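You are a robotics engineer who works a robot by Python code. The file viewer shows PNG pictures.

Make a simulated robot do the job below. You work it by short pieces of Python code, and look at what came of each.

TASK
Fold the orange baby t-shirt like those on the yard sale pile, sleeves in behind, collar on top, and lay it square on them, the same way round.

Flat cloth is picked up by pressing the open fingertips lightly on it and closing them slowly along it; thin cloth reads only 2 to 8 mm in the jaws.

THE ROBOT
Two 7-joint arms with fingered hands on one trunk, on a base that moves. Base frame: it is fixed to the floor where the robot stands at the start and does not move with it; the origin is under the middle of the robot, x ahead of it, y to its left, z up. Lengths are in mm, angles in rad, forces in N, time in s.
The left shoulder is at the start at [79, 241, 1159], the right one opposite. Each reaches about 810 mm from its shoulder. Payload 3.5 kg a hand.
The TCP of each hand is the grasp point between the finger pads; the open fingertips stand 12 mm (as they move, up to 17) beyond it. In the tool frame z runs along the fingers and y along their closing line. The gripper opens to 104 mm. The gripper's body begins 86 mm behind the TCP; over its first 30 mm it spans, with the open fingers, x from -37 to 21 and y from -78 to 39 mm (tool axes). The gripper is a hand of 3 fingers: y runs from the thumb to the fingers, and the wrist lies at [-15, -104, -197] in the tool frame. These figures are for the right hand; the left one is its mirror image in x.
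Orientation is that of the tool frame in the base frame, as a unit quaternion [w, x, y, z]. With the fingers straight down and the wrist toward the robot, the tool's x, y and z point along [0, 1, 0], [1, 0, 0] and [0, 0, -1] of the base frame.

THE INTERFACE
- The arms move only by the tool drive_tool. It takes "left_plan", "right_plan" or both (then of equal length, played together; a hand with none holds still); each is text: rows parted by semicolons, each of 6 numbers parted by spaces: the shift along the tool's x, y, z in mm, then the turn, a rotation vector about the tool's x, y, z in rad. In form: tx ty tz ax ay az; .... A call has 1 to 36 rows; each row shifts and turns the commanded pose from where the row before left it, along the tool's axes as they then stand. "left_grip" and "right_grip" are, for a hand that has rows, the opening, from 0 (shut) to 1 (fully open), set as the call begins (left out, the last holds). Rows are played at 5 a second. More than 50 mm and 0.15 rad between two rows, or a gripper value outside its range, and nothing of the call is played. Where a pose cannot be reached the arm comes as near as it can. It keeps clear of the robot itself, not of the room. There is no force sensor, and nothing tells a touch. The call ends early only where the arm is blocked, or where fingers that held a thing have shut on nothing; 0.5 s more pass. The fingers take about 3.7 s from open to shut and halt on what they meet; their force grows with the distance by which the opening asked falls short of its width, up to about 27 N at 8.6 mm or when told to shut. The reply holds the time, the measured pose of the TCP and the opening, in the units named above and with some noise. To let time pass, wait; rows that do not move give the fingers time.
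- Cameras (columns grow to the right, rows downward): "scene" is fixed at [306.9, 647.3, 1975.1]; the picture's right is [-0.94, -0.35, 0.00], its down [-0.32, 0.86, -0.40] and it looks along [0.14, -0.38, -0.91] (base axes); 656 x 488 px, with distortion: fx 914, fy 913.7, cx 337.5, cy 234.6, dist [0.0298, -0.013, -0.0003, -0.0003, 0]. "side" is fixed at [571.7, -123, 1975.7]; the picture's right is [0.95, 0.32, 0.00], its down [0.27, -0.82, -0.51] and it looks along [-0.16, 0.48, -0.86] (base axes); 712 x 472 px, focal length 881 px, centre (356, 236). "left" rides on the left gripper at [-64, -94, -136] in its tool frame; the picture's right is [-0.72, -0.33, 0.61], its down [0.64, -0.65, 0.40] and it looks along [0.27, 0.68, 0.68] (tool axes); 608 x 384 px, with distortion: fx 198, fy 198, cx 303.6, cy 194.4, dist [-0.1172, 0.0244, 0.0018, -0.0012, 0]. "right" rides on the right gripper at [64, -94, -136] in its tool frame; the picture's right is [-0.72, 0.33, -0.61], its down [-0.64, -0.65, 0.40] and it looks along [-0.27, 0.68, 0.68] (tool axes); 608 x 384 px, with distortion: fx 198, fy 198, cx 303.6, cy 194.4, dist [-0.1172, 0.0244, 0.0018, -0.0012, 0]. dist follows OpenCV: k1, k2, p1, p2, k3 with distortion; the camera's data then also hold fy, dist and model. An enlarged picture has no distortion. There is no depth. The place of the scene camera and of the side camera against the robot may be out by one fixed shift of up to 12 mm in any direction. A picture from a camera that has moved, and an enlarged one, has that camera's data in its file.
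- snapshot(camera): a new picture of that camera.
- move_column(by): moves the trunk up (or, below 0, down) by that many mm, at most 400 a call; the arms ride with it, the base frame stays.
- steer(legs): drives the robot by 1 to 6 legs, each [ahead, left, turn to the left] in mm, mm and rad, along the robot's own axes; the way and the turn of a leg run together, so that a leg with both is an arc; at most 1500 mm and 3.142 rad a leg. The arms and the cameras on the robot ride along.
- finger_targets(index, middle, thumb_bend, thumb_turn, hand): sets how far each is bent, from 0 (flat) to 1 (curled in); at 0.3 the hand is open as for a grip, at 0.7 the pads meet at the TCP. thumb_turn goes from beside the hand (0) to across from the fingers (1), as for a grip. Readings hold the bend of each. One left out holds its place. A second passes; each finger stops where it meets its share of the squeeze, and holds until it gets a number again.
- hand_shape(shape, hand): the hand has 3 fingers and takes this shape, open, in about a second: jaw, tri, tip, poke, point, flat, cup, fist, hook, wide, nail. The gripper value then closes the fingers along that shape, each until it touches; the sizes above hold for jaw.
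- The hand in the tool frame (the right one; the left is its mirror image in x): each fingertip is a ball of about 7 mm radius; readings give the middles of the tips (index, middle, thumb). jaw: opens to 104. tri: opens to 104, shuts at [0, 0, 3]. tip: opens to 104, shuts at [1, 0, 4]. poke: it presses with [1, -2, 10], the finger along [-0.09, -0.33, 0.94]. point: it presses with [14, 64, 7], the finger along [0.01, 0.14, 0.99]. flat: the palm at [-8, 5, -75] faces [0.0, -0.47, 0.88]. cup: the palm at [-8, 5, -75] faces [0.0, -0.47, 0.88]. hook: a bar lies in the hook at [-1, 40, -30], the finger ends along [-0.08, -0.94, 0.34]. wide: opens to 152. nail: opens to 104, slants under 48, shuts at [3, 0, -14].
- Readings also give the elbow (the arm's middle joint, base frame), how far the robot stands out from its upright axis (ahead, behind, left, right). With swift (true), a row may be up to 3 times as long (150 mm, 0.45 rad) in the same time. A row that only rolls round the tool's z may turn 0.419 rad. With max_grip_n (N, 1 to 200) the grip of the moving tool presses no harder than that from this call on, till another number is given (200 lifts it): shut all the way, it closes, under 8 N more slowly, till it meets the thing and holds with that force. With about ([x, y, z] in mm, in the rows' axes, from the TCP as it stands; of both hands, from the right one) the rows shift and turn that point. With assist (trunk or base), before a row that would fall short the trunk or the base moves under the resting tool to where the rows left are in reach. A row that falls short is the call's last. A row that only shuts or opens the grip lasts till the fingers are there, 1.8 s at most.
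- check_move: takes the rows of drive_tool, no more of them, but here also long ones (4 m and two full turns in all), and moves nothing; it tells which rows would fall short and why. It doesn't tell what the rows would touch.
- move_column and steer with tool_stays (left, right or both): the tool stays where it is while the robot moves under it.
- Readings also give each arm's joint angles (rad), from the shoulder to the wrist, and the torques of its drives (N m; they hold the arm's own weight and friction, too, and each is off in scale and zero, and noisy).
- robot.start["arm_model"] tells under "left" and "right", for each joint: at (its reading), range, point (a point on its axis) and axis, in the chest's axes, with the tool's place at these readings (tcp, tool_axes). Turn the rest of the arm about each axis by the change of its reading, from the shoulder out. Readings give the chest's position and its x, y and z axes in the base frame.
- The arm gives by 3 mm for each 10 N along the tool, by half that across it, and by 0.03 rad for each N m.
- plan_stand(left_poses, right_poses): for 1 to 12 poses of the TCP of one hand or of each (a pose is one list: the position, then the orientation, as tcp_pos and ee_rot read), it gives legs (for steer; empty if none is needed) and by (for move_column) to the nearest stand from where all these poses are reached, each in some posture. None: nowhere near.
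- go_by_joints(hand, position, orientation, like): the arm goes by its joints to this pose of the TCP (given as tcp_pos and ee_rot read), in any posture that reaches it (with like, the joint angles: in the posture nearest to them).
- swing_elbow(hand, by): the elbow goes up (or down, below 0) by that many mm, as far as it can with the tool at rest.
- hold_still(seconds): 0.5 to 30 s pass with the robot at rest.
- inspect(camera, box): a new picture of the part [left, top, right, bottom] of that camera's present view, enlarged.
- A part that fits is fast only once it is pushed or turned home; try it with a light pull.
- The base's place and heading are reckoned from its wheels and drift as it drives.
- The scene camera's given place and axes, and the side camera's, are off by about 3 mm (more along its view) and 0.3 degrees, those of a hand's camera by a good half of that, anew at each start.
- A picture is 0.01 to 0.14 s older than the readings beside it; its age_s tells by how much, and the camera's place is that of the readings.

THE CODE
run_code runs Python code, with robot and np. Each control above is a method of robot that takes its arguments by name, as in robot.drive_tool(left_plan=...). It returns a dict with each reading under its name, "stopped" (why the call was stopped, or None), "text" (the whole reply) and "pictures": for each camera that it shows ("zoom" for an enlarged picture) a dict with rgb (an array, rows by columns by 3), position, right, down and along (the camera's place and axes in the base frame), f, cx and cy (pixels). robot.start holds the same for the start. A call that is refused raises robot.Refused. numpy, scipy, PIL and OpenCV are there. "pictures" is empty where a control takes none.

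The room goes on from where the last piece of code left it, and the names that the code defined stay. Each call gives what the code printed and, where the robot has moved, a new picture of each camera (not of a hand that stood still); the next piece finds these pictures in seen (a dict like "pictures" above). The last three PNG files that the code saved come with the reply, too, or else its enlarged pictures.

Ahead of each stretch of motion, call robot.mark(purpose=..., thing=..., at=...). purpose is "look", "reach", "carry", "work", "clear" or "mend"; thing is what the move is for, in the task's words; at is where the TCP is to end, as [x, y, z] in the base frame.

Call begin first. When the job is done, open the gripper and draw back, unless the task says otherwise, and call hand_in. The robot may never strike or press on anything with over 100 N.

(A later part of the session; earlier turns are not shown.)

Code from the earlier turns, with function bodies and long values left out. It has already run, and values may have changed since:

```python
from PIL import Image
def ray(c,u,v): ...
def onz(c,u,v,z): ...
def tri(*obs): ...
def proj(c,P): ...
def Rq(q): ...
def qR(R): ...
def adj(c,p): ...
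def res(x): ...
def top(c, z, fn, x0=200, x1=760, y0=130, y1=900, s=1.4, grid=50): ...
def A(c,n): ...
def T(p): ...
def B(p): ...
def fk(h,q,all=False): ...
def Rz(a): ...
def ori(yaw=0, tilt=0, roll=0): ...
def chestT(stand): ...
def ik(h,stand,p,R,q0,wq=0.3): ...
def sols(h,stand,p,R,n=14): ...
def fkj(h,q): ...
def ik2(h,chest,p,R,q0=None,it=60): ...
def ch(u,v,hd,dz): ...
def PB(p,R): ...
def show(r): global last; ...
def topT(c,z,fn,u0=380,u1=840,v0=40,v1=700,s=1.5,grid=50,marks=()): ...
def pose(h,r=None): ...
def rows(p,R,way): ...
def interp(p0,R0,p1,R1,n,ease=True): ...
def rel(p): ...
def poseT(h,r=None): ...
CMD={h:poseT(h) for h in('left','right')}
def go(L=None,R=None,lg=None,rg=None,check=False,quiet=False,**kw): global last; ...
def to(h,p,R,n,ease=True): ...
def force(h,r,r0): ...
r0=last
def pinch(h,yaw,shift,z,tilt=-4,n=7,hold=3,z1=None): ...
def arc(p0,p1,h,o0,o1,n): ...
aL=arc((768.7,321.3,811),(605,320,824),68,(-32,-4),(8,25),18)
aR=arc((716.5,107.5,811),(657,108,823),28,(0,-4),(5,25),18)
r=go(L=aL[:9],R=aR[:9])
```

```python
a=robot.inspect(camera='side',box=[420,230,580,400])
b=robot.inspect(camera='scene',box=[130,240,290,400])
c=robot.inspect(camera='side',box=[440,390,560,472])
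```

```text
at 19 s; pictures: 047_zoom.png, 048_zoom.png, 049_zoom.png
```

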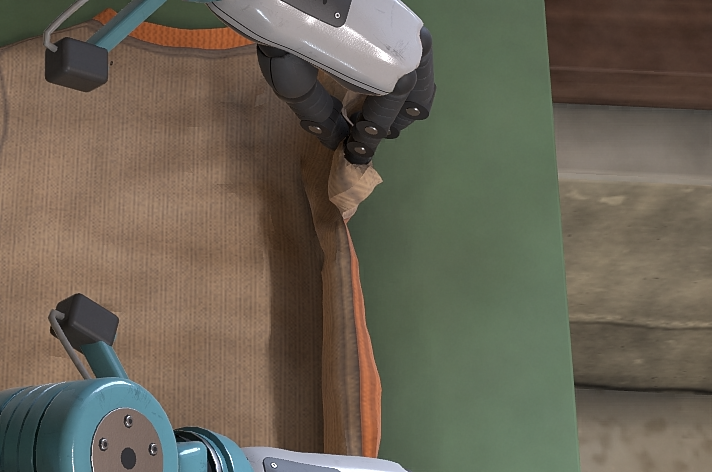

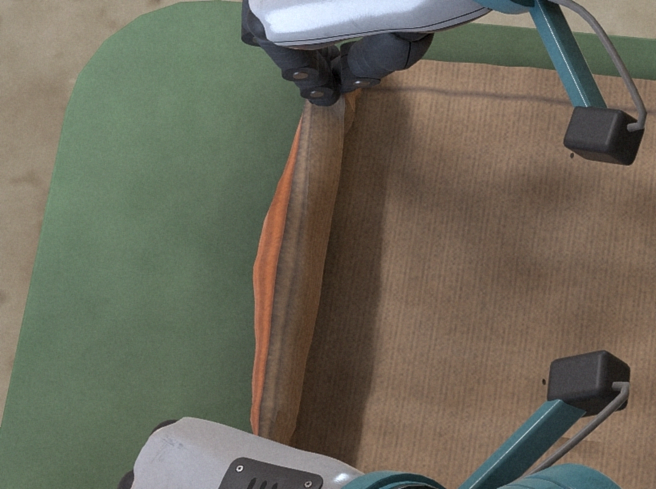

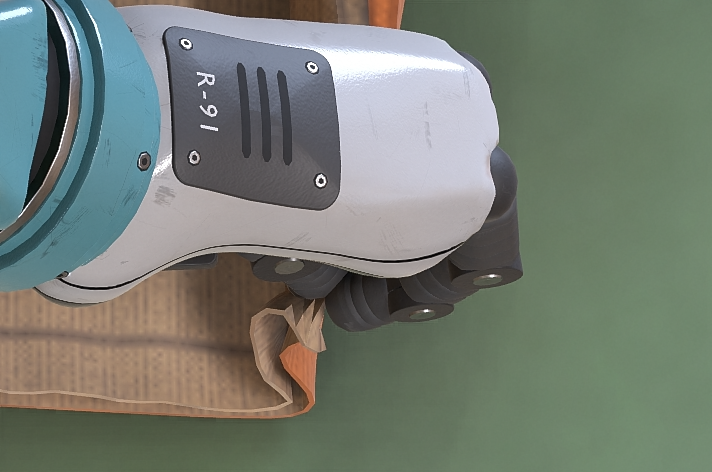

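```python
r=go(L=aL[9:],R=aR[9:])
sdv=A(robot.snapshot(camera='side')['pictures']['side'],'side')
scv=A(robot.snapshot(camera='scene')['pictures']['scene'],'scene')
def both(fn='both.png',z=805,box=(380,780,50,480),s=1.8,marks=()):
    a=A(robot.snapshot(camera='side')['pictures']['side'],'side');b=A(robot.snapshot(camera='scene')['pictures']['scene'],'scene')
    Image.fromarray(np.hstack([topT(c,z,None,*box,s,marks=marks) for c in(a,b)])).save(fn)
both()
```

```text
t 20.7 stopped None
left T [605.2 320.3 824.6] w 0.0 q [0.374, 0.483, -1.1, 1.836, -0.593, -1.236, 1.428] elb [283.2 547.8 995. ]
   tips [[-5.5, 4.3, 5.3], [9.3, 3.8, 5.1], [0.1, -7.4, 3.6]] bend [0.68, 0.7, 0.7, 1.0] tq [7.55, 0.9, 2.17, 3.53, -0.86, 0.22, 0.12]
right T [657.3 108.5 823.6] w 0.0 q [0.787, 0.497, -1.496, 1.669, -0.384, -1.105, 1.62] elb [ 382.1 -168.5 1047. ]
   tips [[7.4, 1.9, 4.2], [-9.0, 3.4, 4.6], [-1.2, -5.6, 2.8]] bend [0.71, 0.71, 0.7, 1.0] tq [10.14, 0.97, 4.41, 3.22, -0.53, -0.08, 0.14]
chest [120.3, 228.1, 1261.0] [0.9578, 0.274, -0.0874] base [91.9, 223.3, 0.278] [-355.0, 399.0] [540.0, 240.0, 430.0, 420.0]
   left dev [0.2 0.3 0.6] [ 0.001 -0.    -0.002] w 0.0 tq [7.55, 0.9, 2.17, 3.53, -0.86, 0.22, 0.12]
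   right dev [0.3 0.5 0.6] [ 0.    -0.001  0.   ] w 0.0 tq [10.14, 0.97, 4.41, 3.22, -0.53, -0.08, 0.14]
at 21 s; pictures: scene, right, left, side, both.png
```

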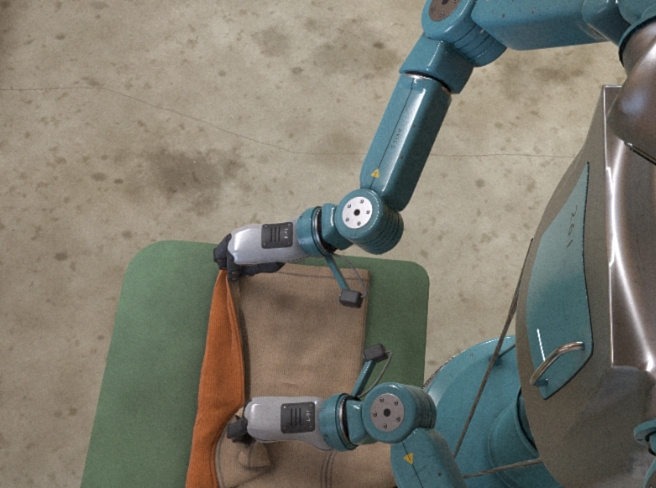

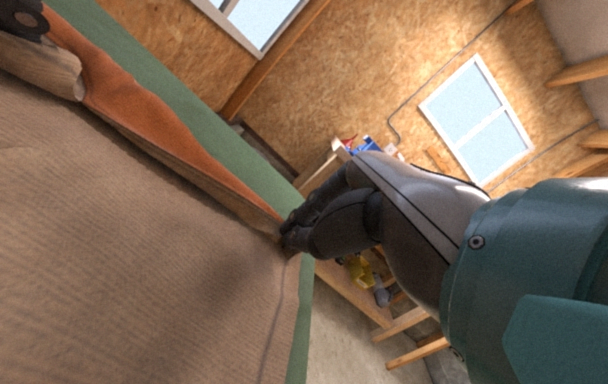

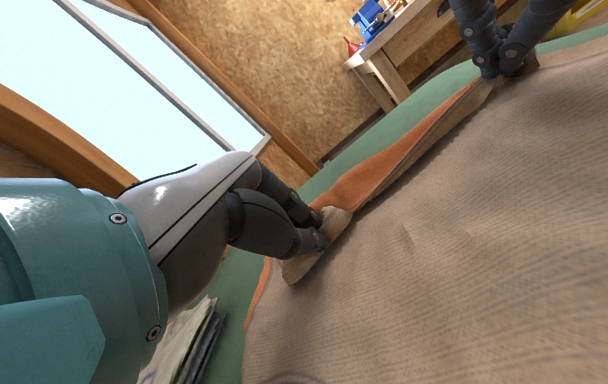

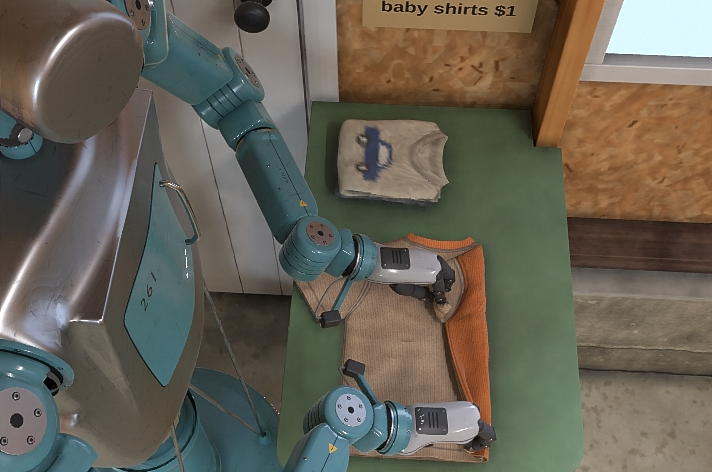

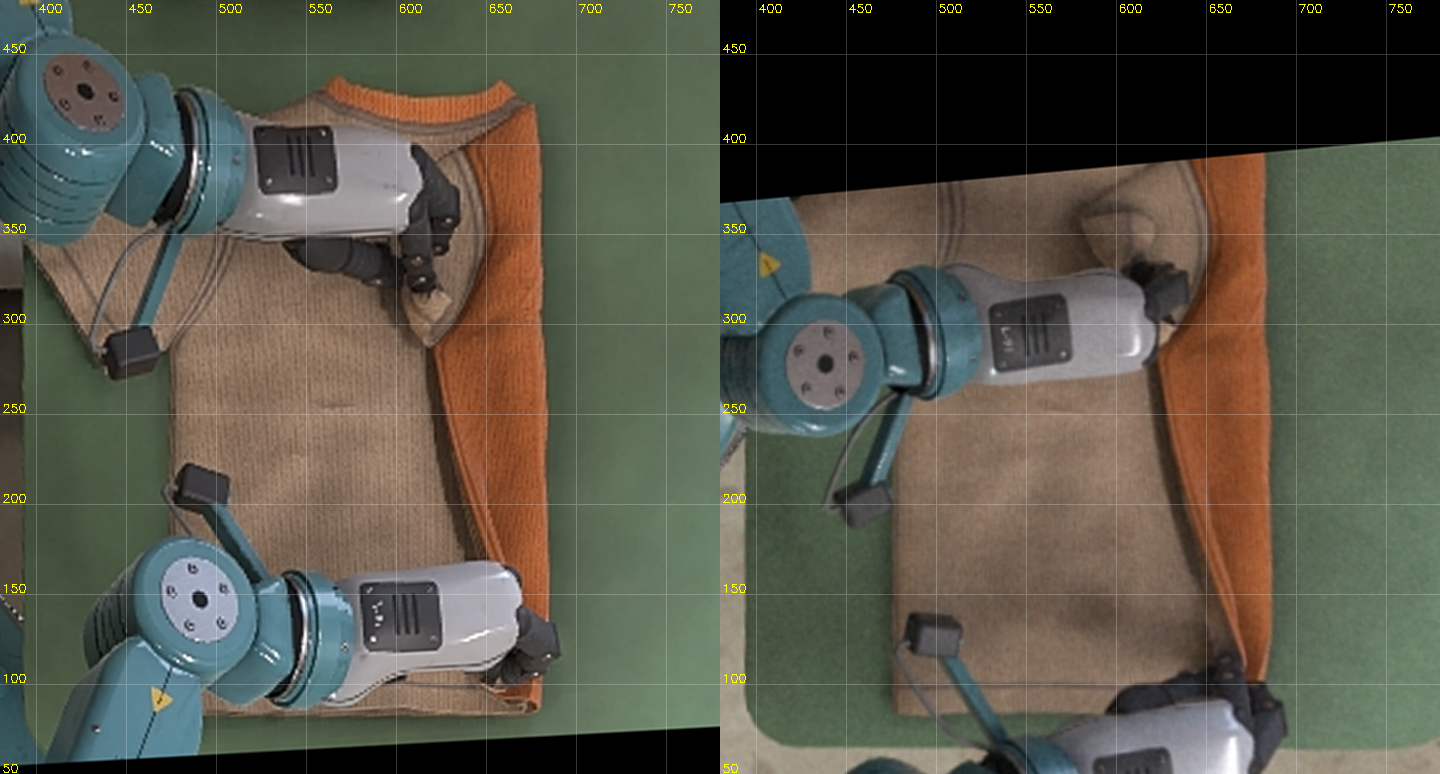

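```python
a=robot.inspect(camera='side',box=[390,225,520,345])
b=robot.inspect(camera='scene',box=[170,390,300,488])
c=robot.inspect(camera='side',box=[440,410,520,472])
```

```text
at 21 s; pictures: 056_zoom.png, 057_zoom.png, 058_zoom.png
```

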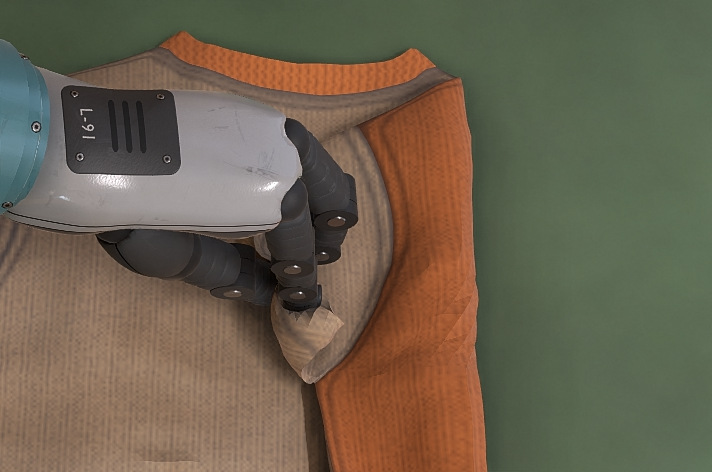

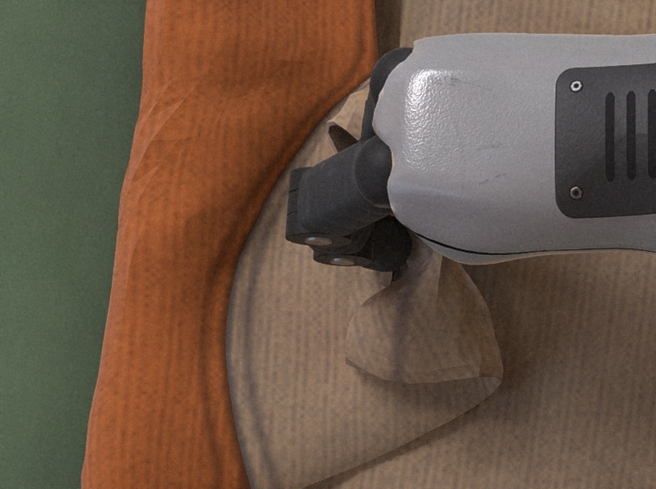

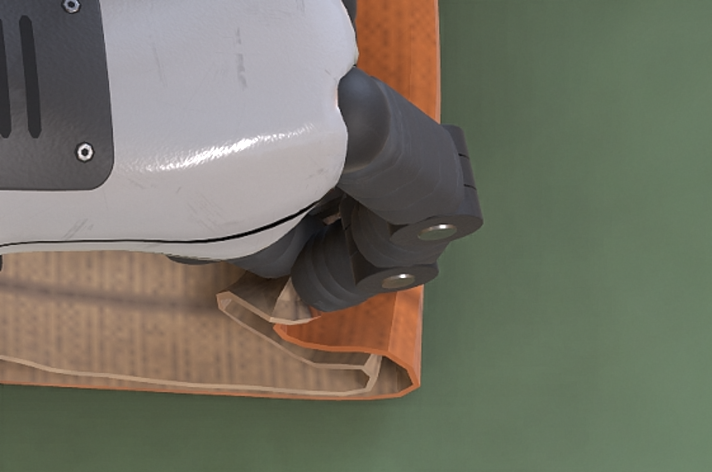

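```python
def path(h,keys_,start=None):
    # keys_: list of (pos,(yaw,tilt),n)
    p,R=start or CMD[h];w=[]
    for pos,o,n in keys_:
        seg=interp(p,R,np.array(pos,float),ori(*o),n,ease=False);w+=seg;p,R=seg[-1]
    return w
wL=path('left',[((585,319,825),(10,8),3),((550,317,826),(12,0),4),((515,317,855),(15,0),3),((460,317,862),(20,2),3),((438,317,850),(22,4),3)])
wR=path('right',[((640,108,823),(5,8),3),((612,108,824),(5,0),4),((575,108,852),(7,0),3),((515,108,860),(9,2),3),((492,108,850),(10,4),3)])
go(L=wL,R=wR,check=True)
go(L=wL+path('left',[((436,317,809),(22,4),2)],wL[-1]),R=wR+path('right',[((490,108,809),(10,4),2)],wR[-1]),check=True)
```

```text
left hand would fall short: row 16 (row 16: the arm would meet the robot's body; short by 5.0 mm and 0.017 rad; the last pose is in reach with the trunk moved by 50.0 mm; with assist the robot looks for a place from which the rows are in reach)
left fingertips at the last pose, as now bent (base frame): [[347.0, 420.0, 846.0], [337.0, 431.0, 846.0], [334.0, 417.0, 846.0]]
right fingertips at the last pose, as now bent (base frame): [[445.0, 241.0, 846.0], [453.0, 227.0, 845.0], [442.0, 231.0, 847.0]]
left hand would fall short: row 16 (row 16: the arm would meet the robot's body; short by 5.0 mm and 0.017 rad; another posture of the arm reaches the last pose; with assist the robot looks for a place from which the rows are in reach)
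left fingertips at the last pose, as now bent (base frame): [[345.0, 419.0, 805.0], [335.0, 431.0, 805.0], [332.0, 417.0, 805.0]]
right fingertips at the last pose, as now bent (base frame): [[443.0, 240.0, 805.0], [451.0, 227.0, 804.0], [441.0, 231.0, 806.0]]
at 21 s; pictures: scene, side
```

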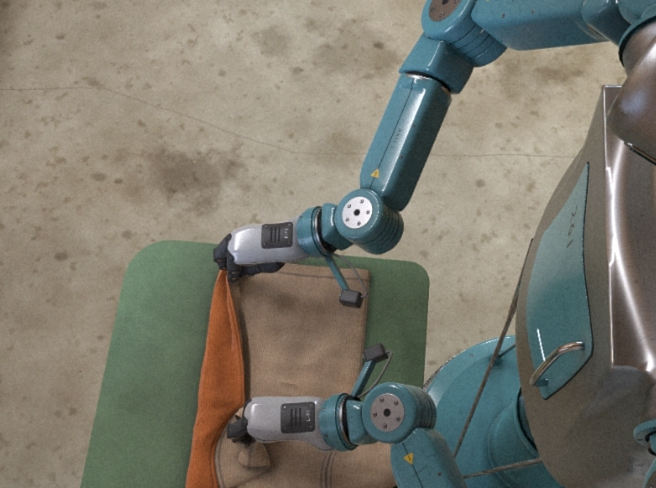

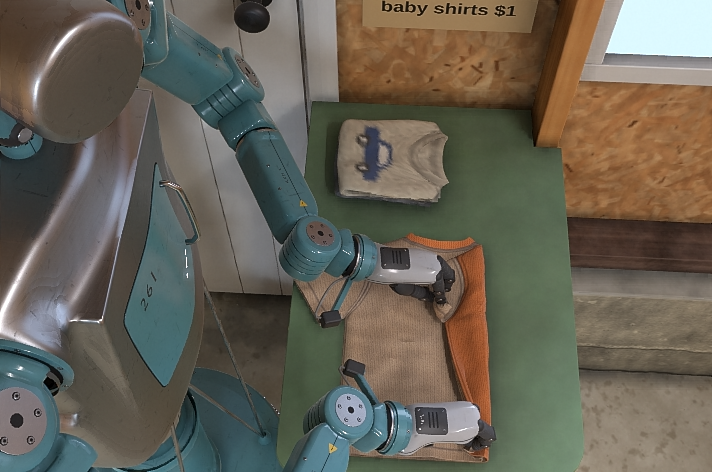

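```python
for yw in(16,10,4):
    wL=path('left',[((585,319,825),(8,8),3),((550,317,826),(8,0),4),((515,317,855),(yw,0),3),((460,317,862),(yw,2),3),((438,315,850),(yw,4),3)])
    wR=path('right',[((640,108,823),(5,8),3),((612,108,824),(5,0),4),((575,108,852),(4,0),3),((515,108,860),(3,2),3),((492,108,850),(3,4),3)])
    print(yw);go(L=wL+path('left',[((434,314,809),(yw,4),2)],wL[-1]),R=wR+path('right',[((490,108,809),(3,4),2)],wR[-1]),check=True)
```

```text
16
every row is in reach
left fingertips at the last pose, as now bent (base frame): [[344.0, 415.0, 805.0], [335.0, 427.0, 805.0], [330.0, 414.0, 805.0]]
right fingertips at the last pose, as now bent (base frame): [[444.0, 241.0, 805.0], [450.0, 226.0, 804.0], [440.0, 231.0, 806.0]]
10
every row is in reach
left fingertips at the last pose, as now bent (base frame): [[344.0, 414.0, 805.0], [336.0, 427.0, 805.0], [330.0, 414.0, 805.0]]
right fingertips at the last pose, as now bent (base frame): [[444.0, 241.0, 805.0], [450.0, 226.0, 804.0], [440.0, 231.0, 806.0]]
4
every row is in reach
left fingertips at the last pose, as now bent (base frame): [[343.0, 413.0, 805.0], [337.0, 427.0, 805.0], [330.0, 415.0, 805.0]]
right fingertips at the last pose, as now bent (base frame): [[444.0, 241.0, 805.0], [450.0, 226.0, 804.0], [440.0, 231.0, 806.0]]
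at 21 s; pictures: scene, side
```

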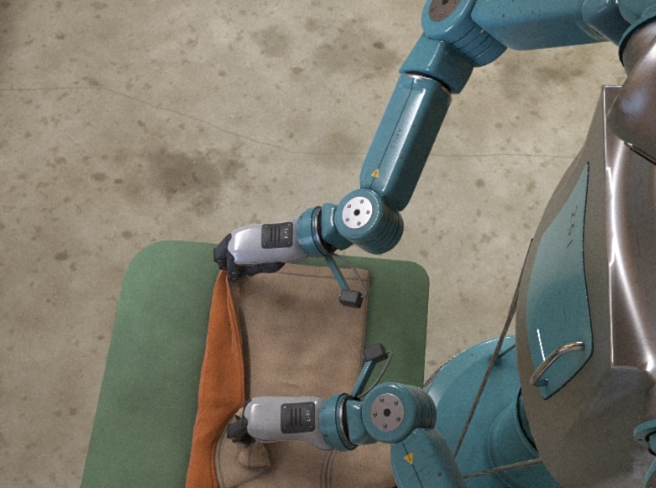

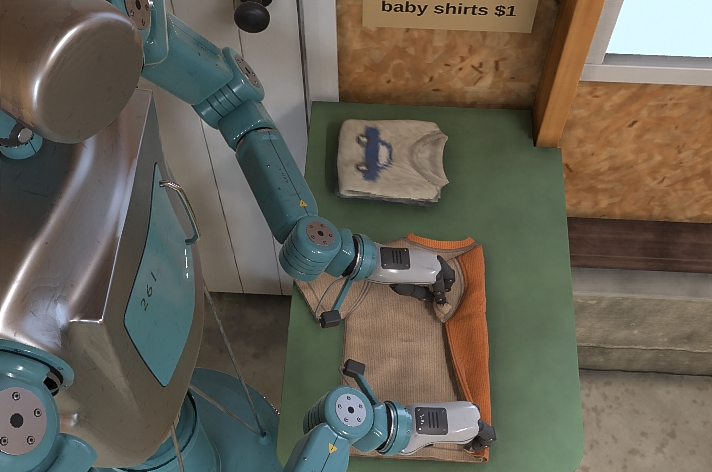

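```python
yw=12
wL=path('left',[((585,319,825),(8,8),3),((550,317,826),(8,0),4),((515,317,855),(yw,0),3),((460,317,862),(yw,2),3),((438,315,850),(yw,4),3)])
wR=path('right',[((640,108,823),(5,8),3),((612,108,824),(5,0),4),((575,108,852),(4,0),3),((515,108,860),(3,2),3),((492,108,850),(3,4),3)])
robot.mark(purpose='clear',thing='orange t-shirt, far flap',at=B((550,317,826)).round().tolist())
r=go(L=wL[:4],R=wR[:4],lg=0.34,rg=0.34)
a=robot.inspect(camera='side',box=[360,225,520,345])
c=robot.inspect(camera='side',box=[420,400,520,472])
both()
```

```text
t 22.0 stopped None
left T [576.6 318.9 825.4] w 36.0 q [0.424, 0.49, -1.004, 1.943, -0.147, -1.4, 1.204] elb [ 297.6  551.1 1002. ]
   tips [[-5.5, 24.8, 3.2], [11.3, 25.3, 4.1], [-0.2, -26.2, 2.9]] bend [0.57, 0.56, 0.56, 1.0] tq [9.74, 0.11, 2.73, 3.81, -0.57, 0.24, 0.02]
right T [633.2 108.1 823.5] w 34.3 q [0.902, 0.503, -1.466, 1.724, 0.129, -1.183, 1.379] elb [ 404.7 -169.5 1071. ]
   tips [[6.1, 24.1, 3.8], [-11.1, 24.7, 4.2], [0.0, -26.0, 3.3]] bend [0.56, 0.56, 0.57, 1.0] tq [10.95, 0.49, 5.04, 2.74, -0.57, 0.0, 0.1]
chest [120.6, 228.2, 1260.9] [0.9577, 0.274, -0.0877] base [91.9, 223.3, 0.278] [-355.0, 399.0] [550.0, 240.0, 430.0, 420.0]
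   left dev [0.3 0.4 0.1] [-0.003 -0.001  0.   ] w 36.0 tq [9.74, 0.11, 2.73, 3.81, -0.57, 0.24, 0.02]
   right dev [0.2 0.1 0.2] [-0.002 -0.001  0.002] w 34.3 tq [10.95, 0.49, 5.04, 2.74, -0.57, 0.0, 0.1]
at 22 s; pictures: scene, right, left, side, both.png
```

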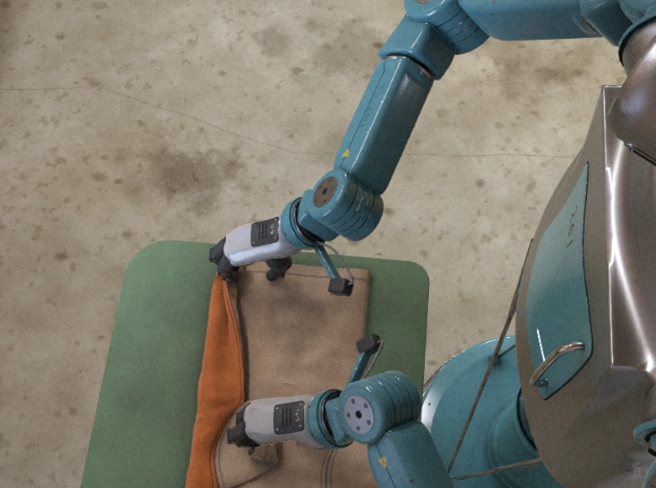

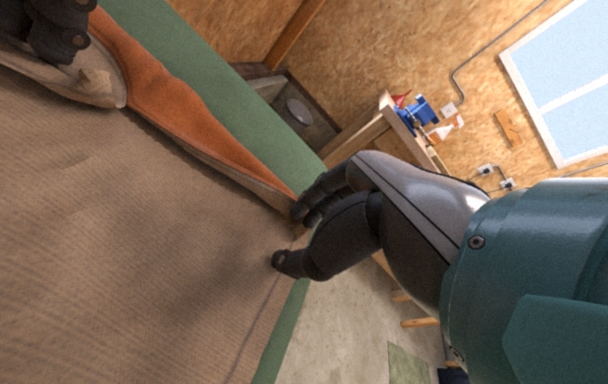

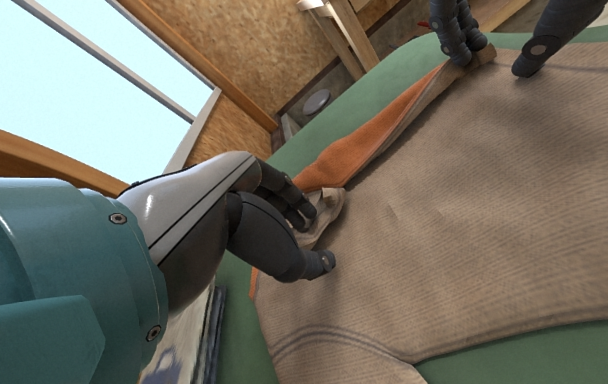

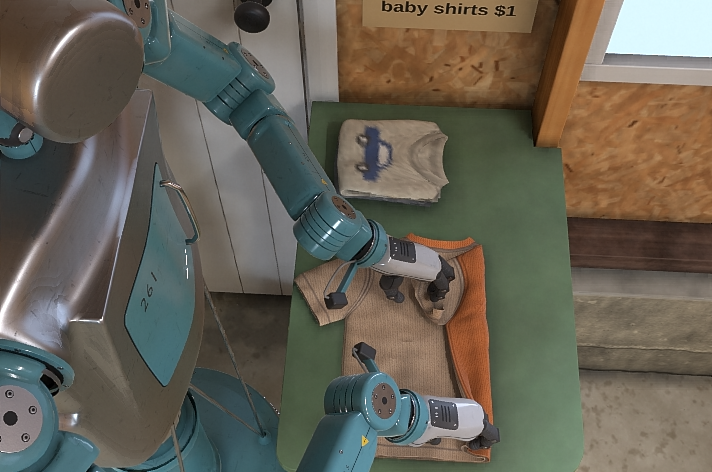

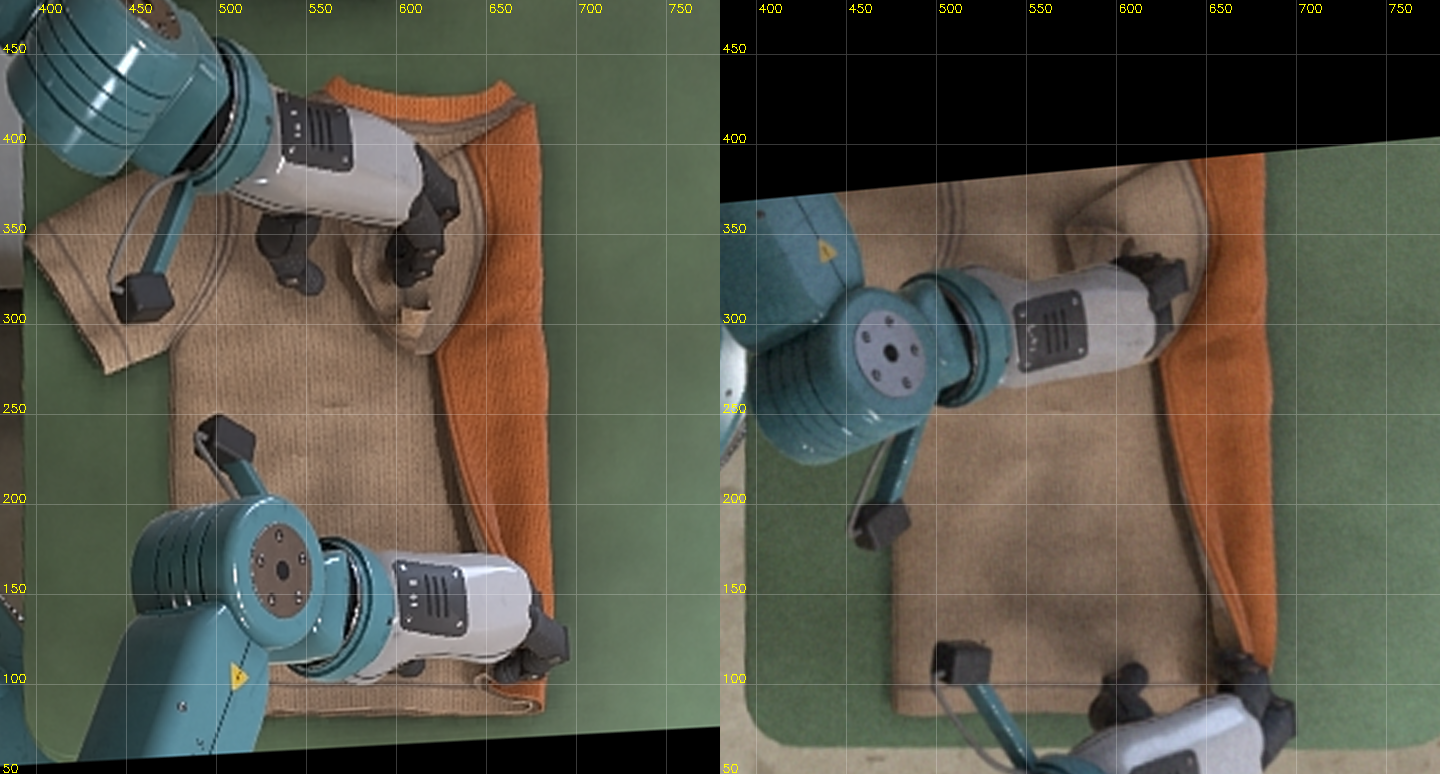

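```python
a=robot.inspect(camera='left',box=[410,10,550,100])
b=robot.inspect(camera='right',box=[0,0,170,130])
c=robot.inspect(camera='left',box=[260,150,380,290])
```

```text
at 22 s; pictures: 072_zoom.png, 073_zoom.png, 074_zoom.png
```

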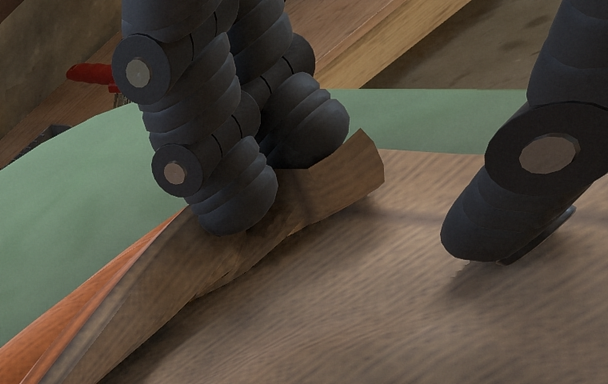

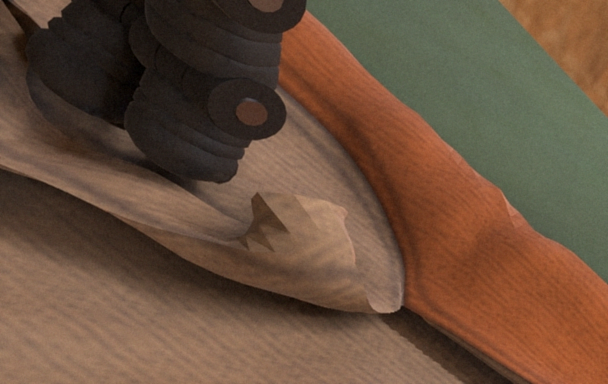

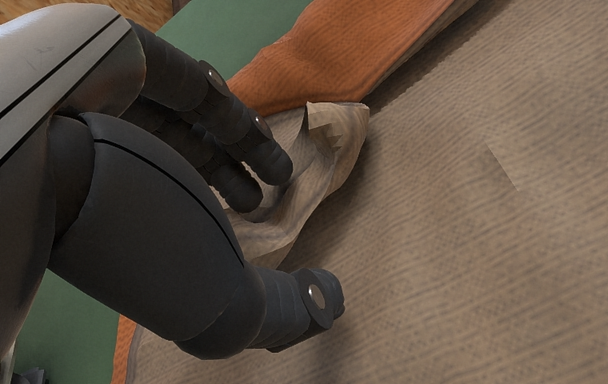

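```python
wL=path('left',[((560,319,824),(8,-2),3),((525,319,824),(8,-4),5),((495,317,855),(yw,0),3),((460,316,860),(yw,2),2),((438,315,850),(yw,4),3)])
wR=path('right',[((622,108,823),(5,-2),3),((598,108,823),(5,-4),5),((565,108,852),(4,0),3),((520,108,860),(3,2),2),((492,108,850),(3,4),3)])
r=go(L=wL[:11],R=wR[:11])
both()
```

```text
t 25.0 stopped None
left T [495.6 317.3 855.1] w 36.0 q [0.333, 0.515, -1.021, 2.222, -0.143, -1.702, 1.25] elb [273.2 556.7 996. ]
   tips [[-5.5, 24.8, 3.2], [11.3, 25.3, 4.1], [-0.2, -26.2, 2.9]] bend [0.57, 0.56, 0.56, 1.0] tq [7.09, 0.66, 1.94, 3.71, -0.51, 0.34, 0.02]
right T [565.4 108.7 852.1] w 34.3 q [0.901, 0.559, -1.468, 1.993, 0.229, -1.422, 1.408] elb [ 399.5 -184.7 1075. ]
   tips [[6.1, 24.1, 3.8], [-11.1, 24.7, 4.2], [0.0, -26.0, 3.3]] bend [0.56, 0.56, 0.57, 1.0] tq [10.56, 0.64, 4.89, 3.08, -0.37, 0.15, 0.05]
chest [120.6, 228.2, 1260.7] [0.9577, 0.274, -0.0878] base [91.9, 223.3, 0.278] [-355.0, 399.0] [480.0, 240.0, 440.0, 440.0]
   left dev [0.6 0.3 0.1] [0.003 0.003 0.004] w 36.0 tq [7.09, 0.66, 1.94, 3.71, -0.51, 0.34, 0.02]
   right dev [0.4 0.7 0.1] [-0.001  0.002 -0.001] w 34.3 tq [10.56, 0.64, 4.89, 3.08, -0.37, 0.15, 0.05]
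at 25 s; pictures: scene, right, left, side, both.png
```

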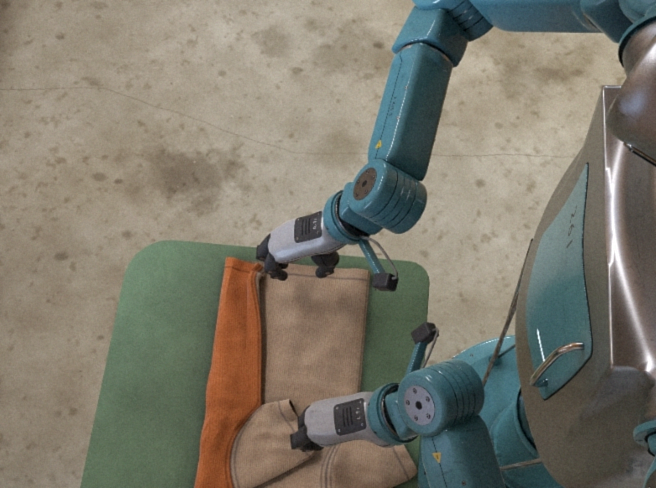

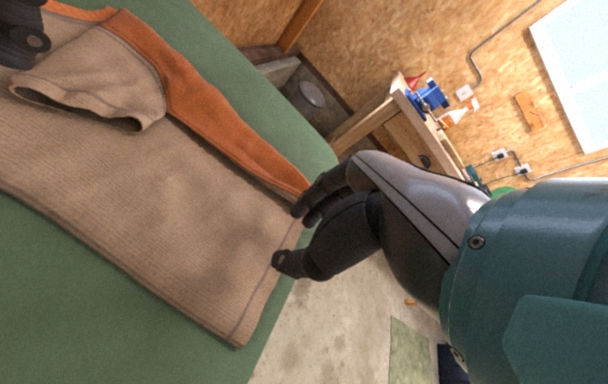

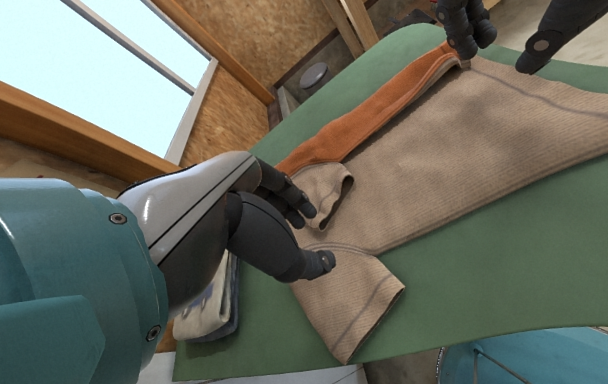

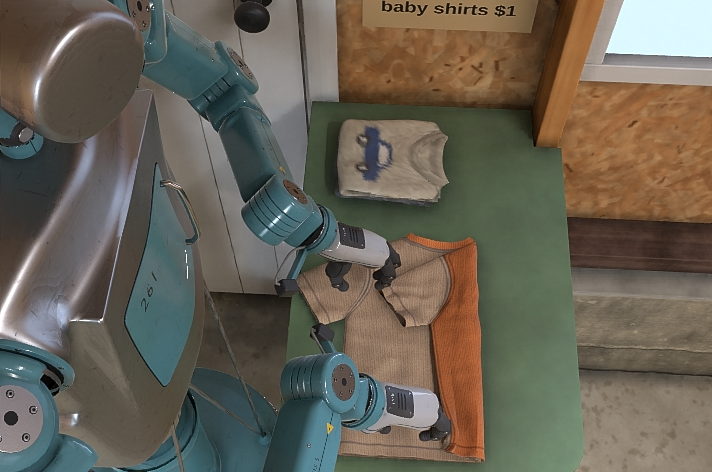

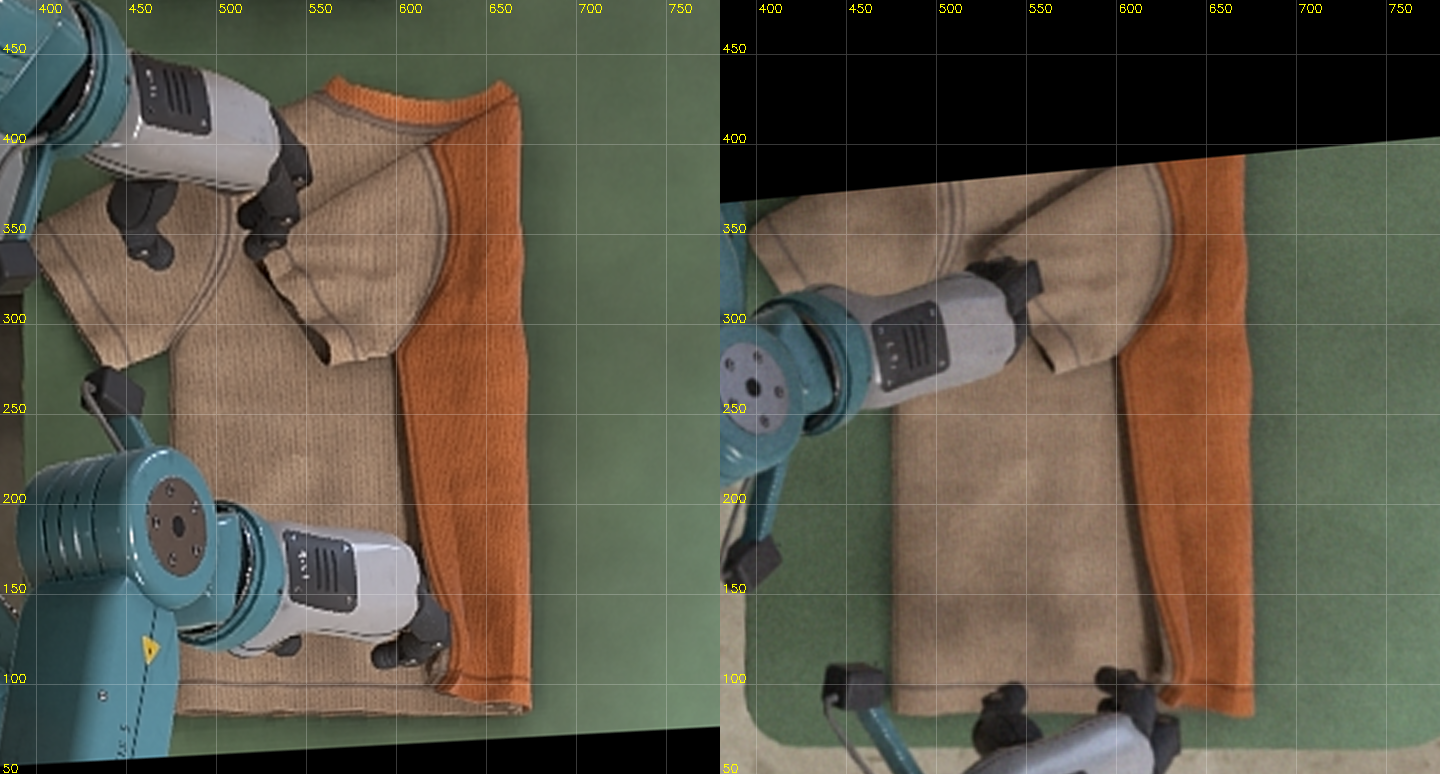

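```python
cl=A(seen['left'],'left');cr=A(seen['right'],'right')
for n,uv in {'cuff top':(345,365),'cuff low':(406,286),'pit':(374,256)}.items(): print(n,T(onz(cl,*uv,801)))
print('hem',T(onz(cr,239,348,801)),T(onz(cr,100,270,801)))
a=robot.inspect(camera='left',box=[270,150,440,380])
b=robot.inspect(camera='side',box=[340,225,500,345])
c=robot.inspect(camera='scene',box=[190,240,380,400])
```

```text
cuff top [392.5 345.2 801. ]
cuff low [439.3 270.6 801. ]
pit [473.1 287.5 801. ]
hem [475.6  83.8 801. ] [466.9 201.9 801. ]
at 25 s; pictures: 079_zoom.png, 080_zoom.png, 081_zoom.png
```

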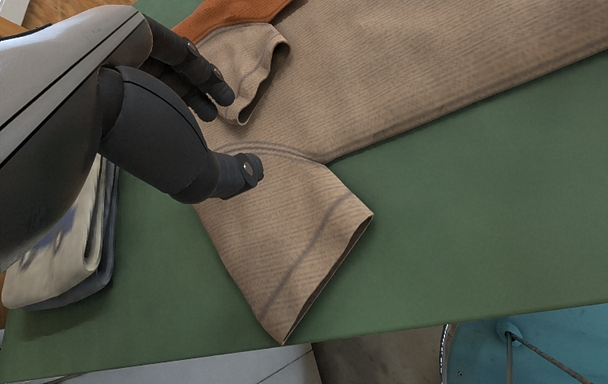

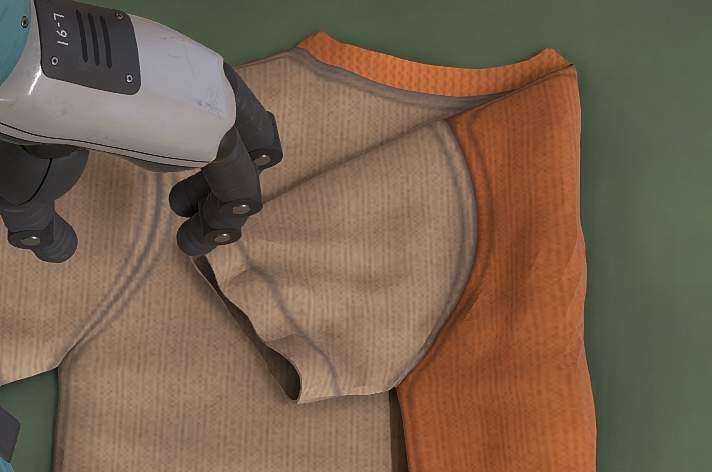

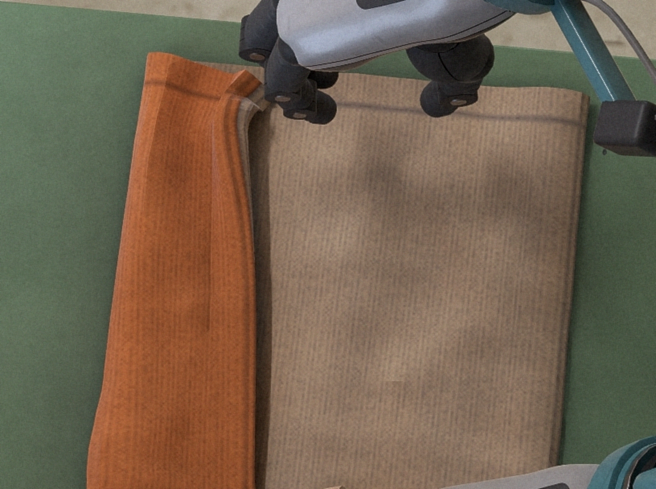

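```python
wL=path('left',[((455,313,853),(12,2),2),((432,311,838),(12,4),2),((428,310.5,820),(12,4),2),((428,310.5,810),(12,4),2)])
wR=path('right',[((522,108,853),(3,2),2),((492,108,838),(3,4),2),((487,108,820),(3,4),2),((487,108,810),(3,4),2)])
go(L=wL,R=wR,check=True)
bL=arc((440.7,313.2,811),(610,316,830),72,(12,4),(-10,-40),18)
bR=arc((500,108.7,811),(553,108,824),26,(3,4),(0,-40),18)
go(L=wL+bL,R=wR+bR,check=True)
```

```text
every row is in reach
left fingertips at the last pose, as now bent (base frame): [[357.0, 419.0, 808.0], [349.0, 434.0, 808.0], [309.0, 401.0, 806.0]]
right fingertips at the last pose, as now bent (base frame): [[464.0, 246.0, 808.0], [469.0, 230.0, 808.0], [417.0, 224.0, 805.0]]
every row is in reach
left fingertips at the last pose, as now bent (base frame): [[523.0, 462.0, 811.0], [521.0, 479.0, 811.0], [484.0, 464.0, 845.0]]
right fingertips at the last pose, as now bent (base frame): [[520.0, 260.0, 805.0], [524.0, 244.0, 805.0], [484.0, 244.0, 838.0]]
at 25 s; pictures: scene, side
```

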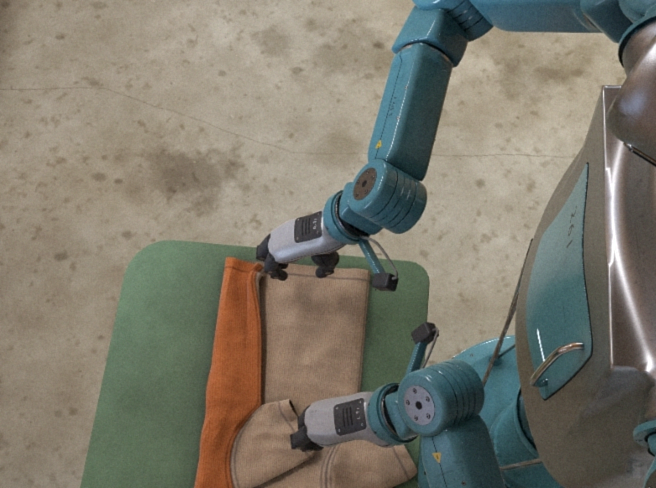

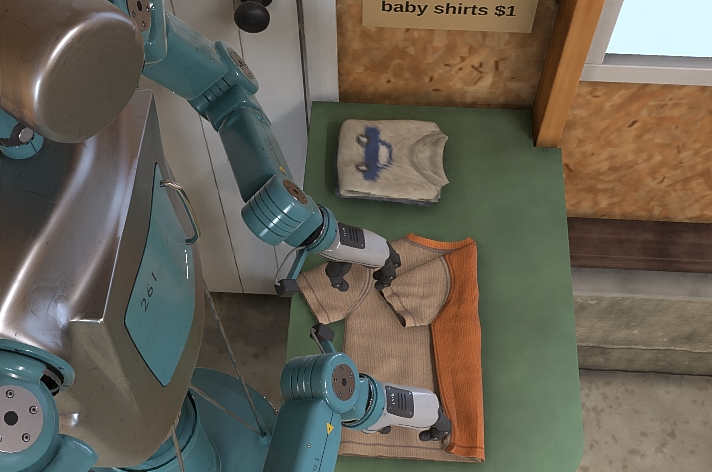

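```python
robot.mark(purpose='reach',thing='orange t-shirt, pinch near side edge and cuff',at=B((441,313,810)).round().tolist())
r=go(L=wL,R=wR,lg=0.29,rg=0.29)
a=robot.inspect(camera='left',box=[240,170,400,320])
b=robot.inspect(camera='right',box=[210,170,370,320])
```

```text
t 27.0 stopped None
left T [428.1 310.3 812.9] w 29.0 q [0.175, 0.562, -1.215, 2.22, -0.438, -1.623, 1.426] elb [225.4 567.7 992. ]
   tips [[-6.7, 21.5, 4.3], [11.0, 22.7, 4.3], [0.5, -23.8, 2.8]] bend [0.58, 0.58, 0.59, 1.0] tq [3.01, 1.95, 1.01, 3.14, -0.1, 0.1, 0.01]
right T [487.1 108.8 813.8] w 30.1 q [0.723, 0.571, -1.611, 2.101, -0.098, -1.51, 1.58] elb [ 359.8 -189.4 1042. ]
   tips [[5.6, 21.7, 4.3], [-11.6, 22.3, 4.0], [-0.3, -23.2, 3.0]] bend [0.58, 0.58, 0.58, 1.0] tq [6.09, 2.29, 2.21, 2.27, 0.16, 0.07, -0.01]
chest [119.5, 227.8, 1261.0] [0.9578, 0.274, -0.0867] base [91.8, 223.3, 0.278] [-355.0, 399.0] [400.0, 240.0, 450.0, 440.0]
   left dev [ 0.1 -0.2  2.9] [-0.005  0.003 -0.002] w 29.0 tq [3.01, 1.95, 1.01, 3.14, -0.1, 0.1, 0.01]
   right dev [0.1 0.8 3.8] [-0.002  0.004 -0.003] w 30.1 tq [6.09, 2.29, 2.21, 2.27, 0.16, 0.07, -0.01]
at 27 s; pictures: scene, right, left, side, 086_zoom.png, 087_zoom.png
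```

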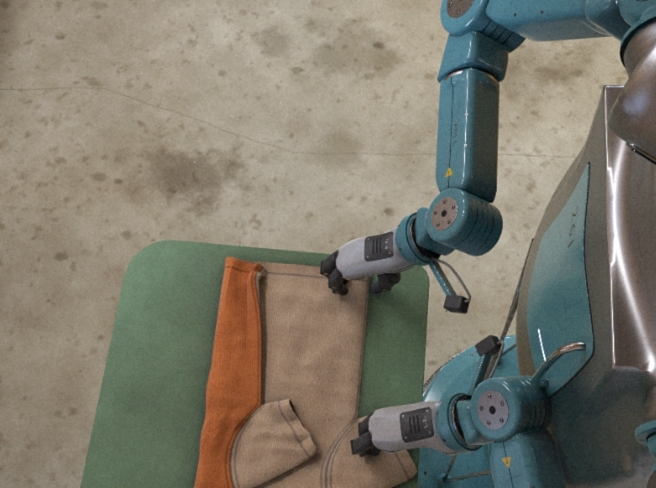

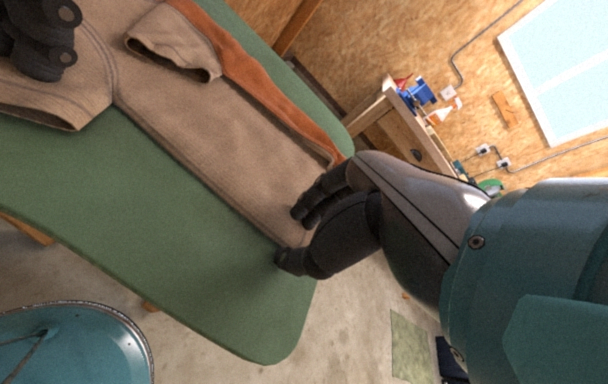

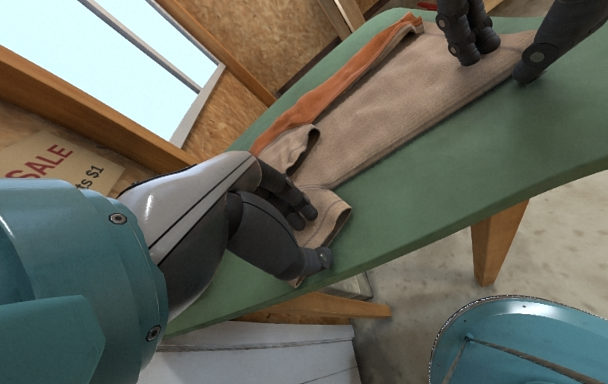

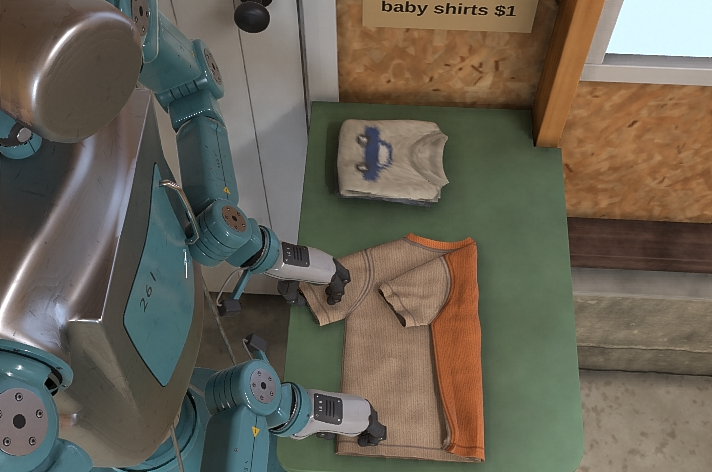

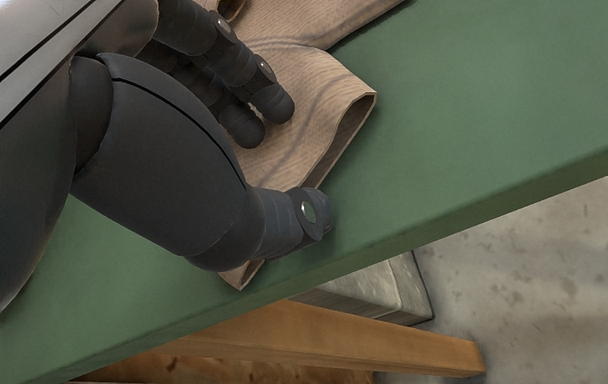

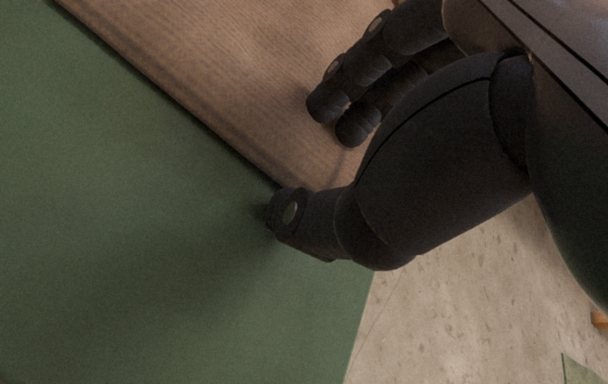

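```python
r=go(L=pinch('left',12,13,810.5,tilt=3,n=4,hold=4),R=pinch('right',3,13,811,tilt=3,n=4,hold=4),lg=0,rg=0)
a=robot.inspect(camera='left',box=[240,170,400,320])
b=robot.inspect(camera='right',box=[210,170,370,320])
c=robot.inspect(camera='left',box=[410,0,570,110])
```

```text
t 28.9 stopped None
left T [441.  313.4 812.4] w 0.0 q [0.197, 0.565, -1.183, 2.208, -0.387, -1.606, 1.408] elb [231.9 569.  993. ]
   tips [[-5.2, 2.2, 3.8], [11.1, 0.3, 3.1], [0.1, -10.1, 2.6]] bend [0.7, 0.72, 0.7, 1.0] tq [3.23, 2.0, 1.21, 2.74, -0.39, 0.02, 0.04]
right T [499.9 109.3 813.6] w 0.0 q [0.742, 0.569, -1.585, 2.073, -0.049, -1.48, 1.555] elb [ 364.5 -187.6 1045. ]
   tips [[7.4, 3.0, 3.6], [-10.6, 1.1, 3.7], [0.3, -9.9, 4.5]] bend [0.7, 0.71, 0.7, 1.0] tq [6.38, 2.08, 2.53, 2.61, -0.06, 0.07, 0.06]
chest [120.0, 228.0, 1260.7] [0.9578, 0.274, -0.0873] base [91.9, 223.3, 0.278] [-355.0, 399.0] [400.0, 240.0, 450.0, 440.0]
   left dev [0.3 0.2 1.9] [-0.005 -0.004 -0.002] w 0.0 tq [3.23, 2.0, 1.21, 2.74, -0.39, 0.02, 0.04]
   right dev [-0.1  0.6  2.6] [ 0.     0.001 -0.   ] w 0.0 tq [6.38, 2.08, 2.53, 2.61, -0.06, 0.07, 0.06]
at 29 s; pictures: scene, right, left, side, 090_zoom.png, 091_zoom.png, 092_zoom.png
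```

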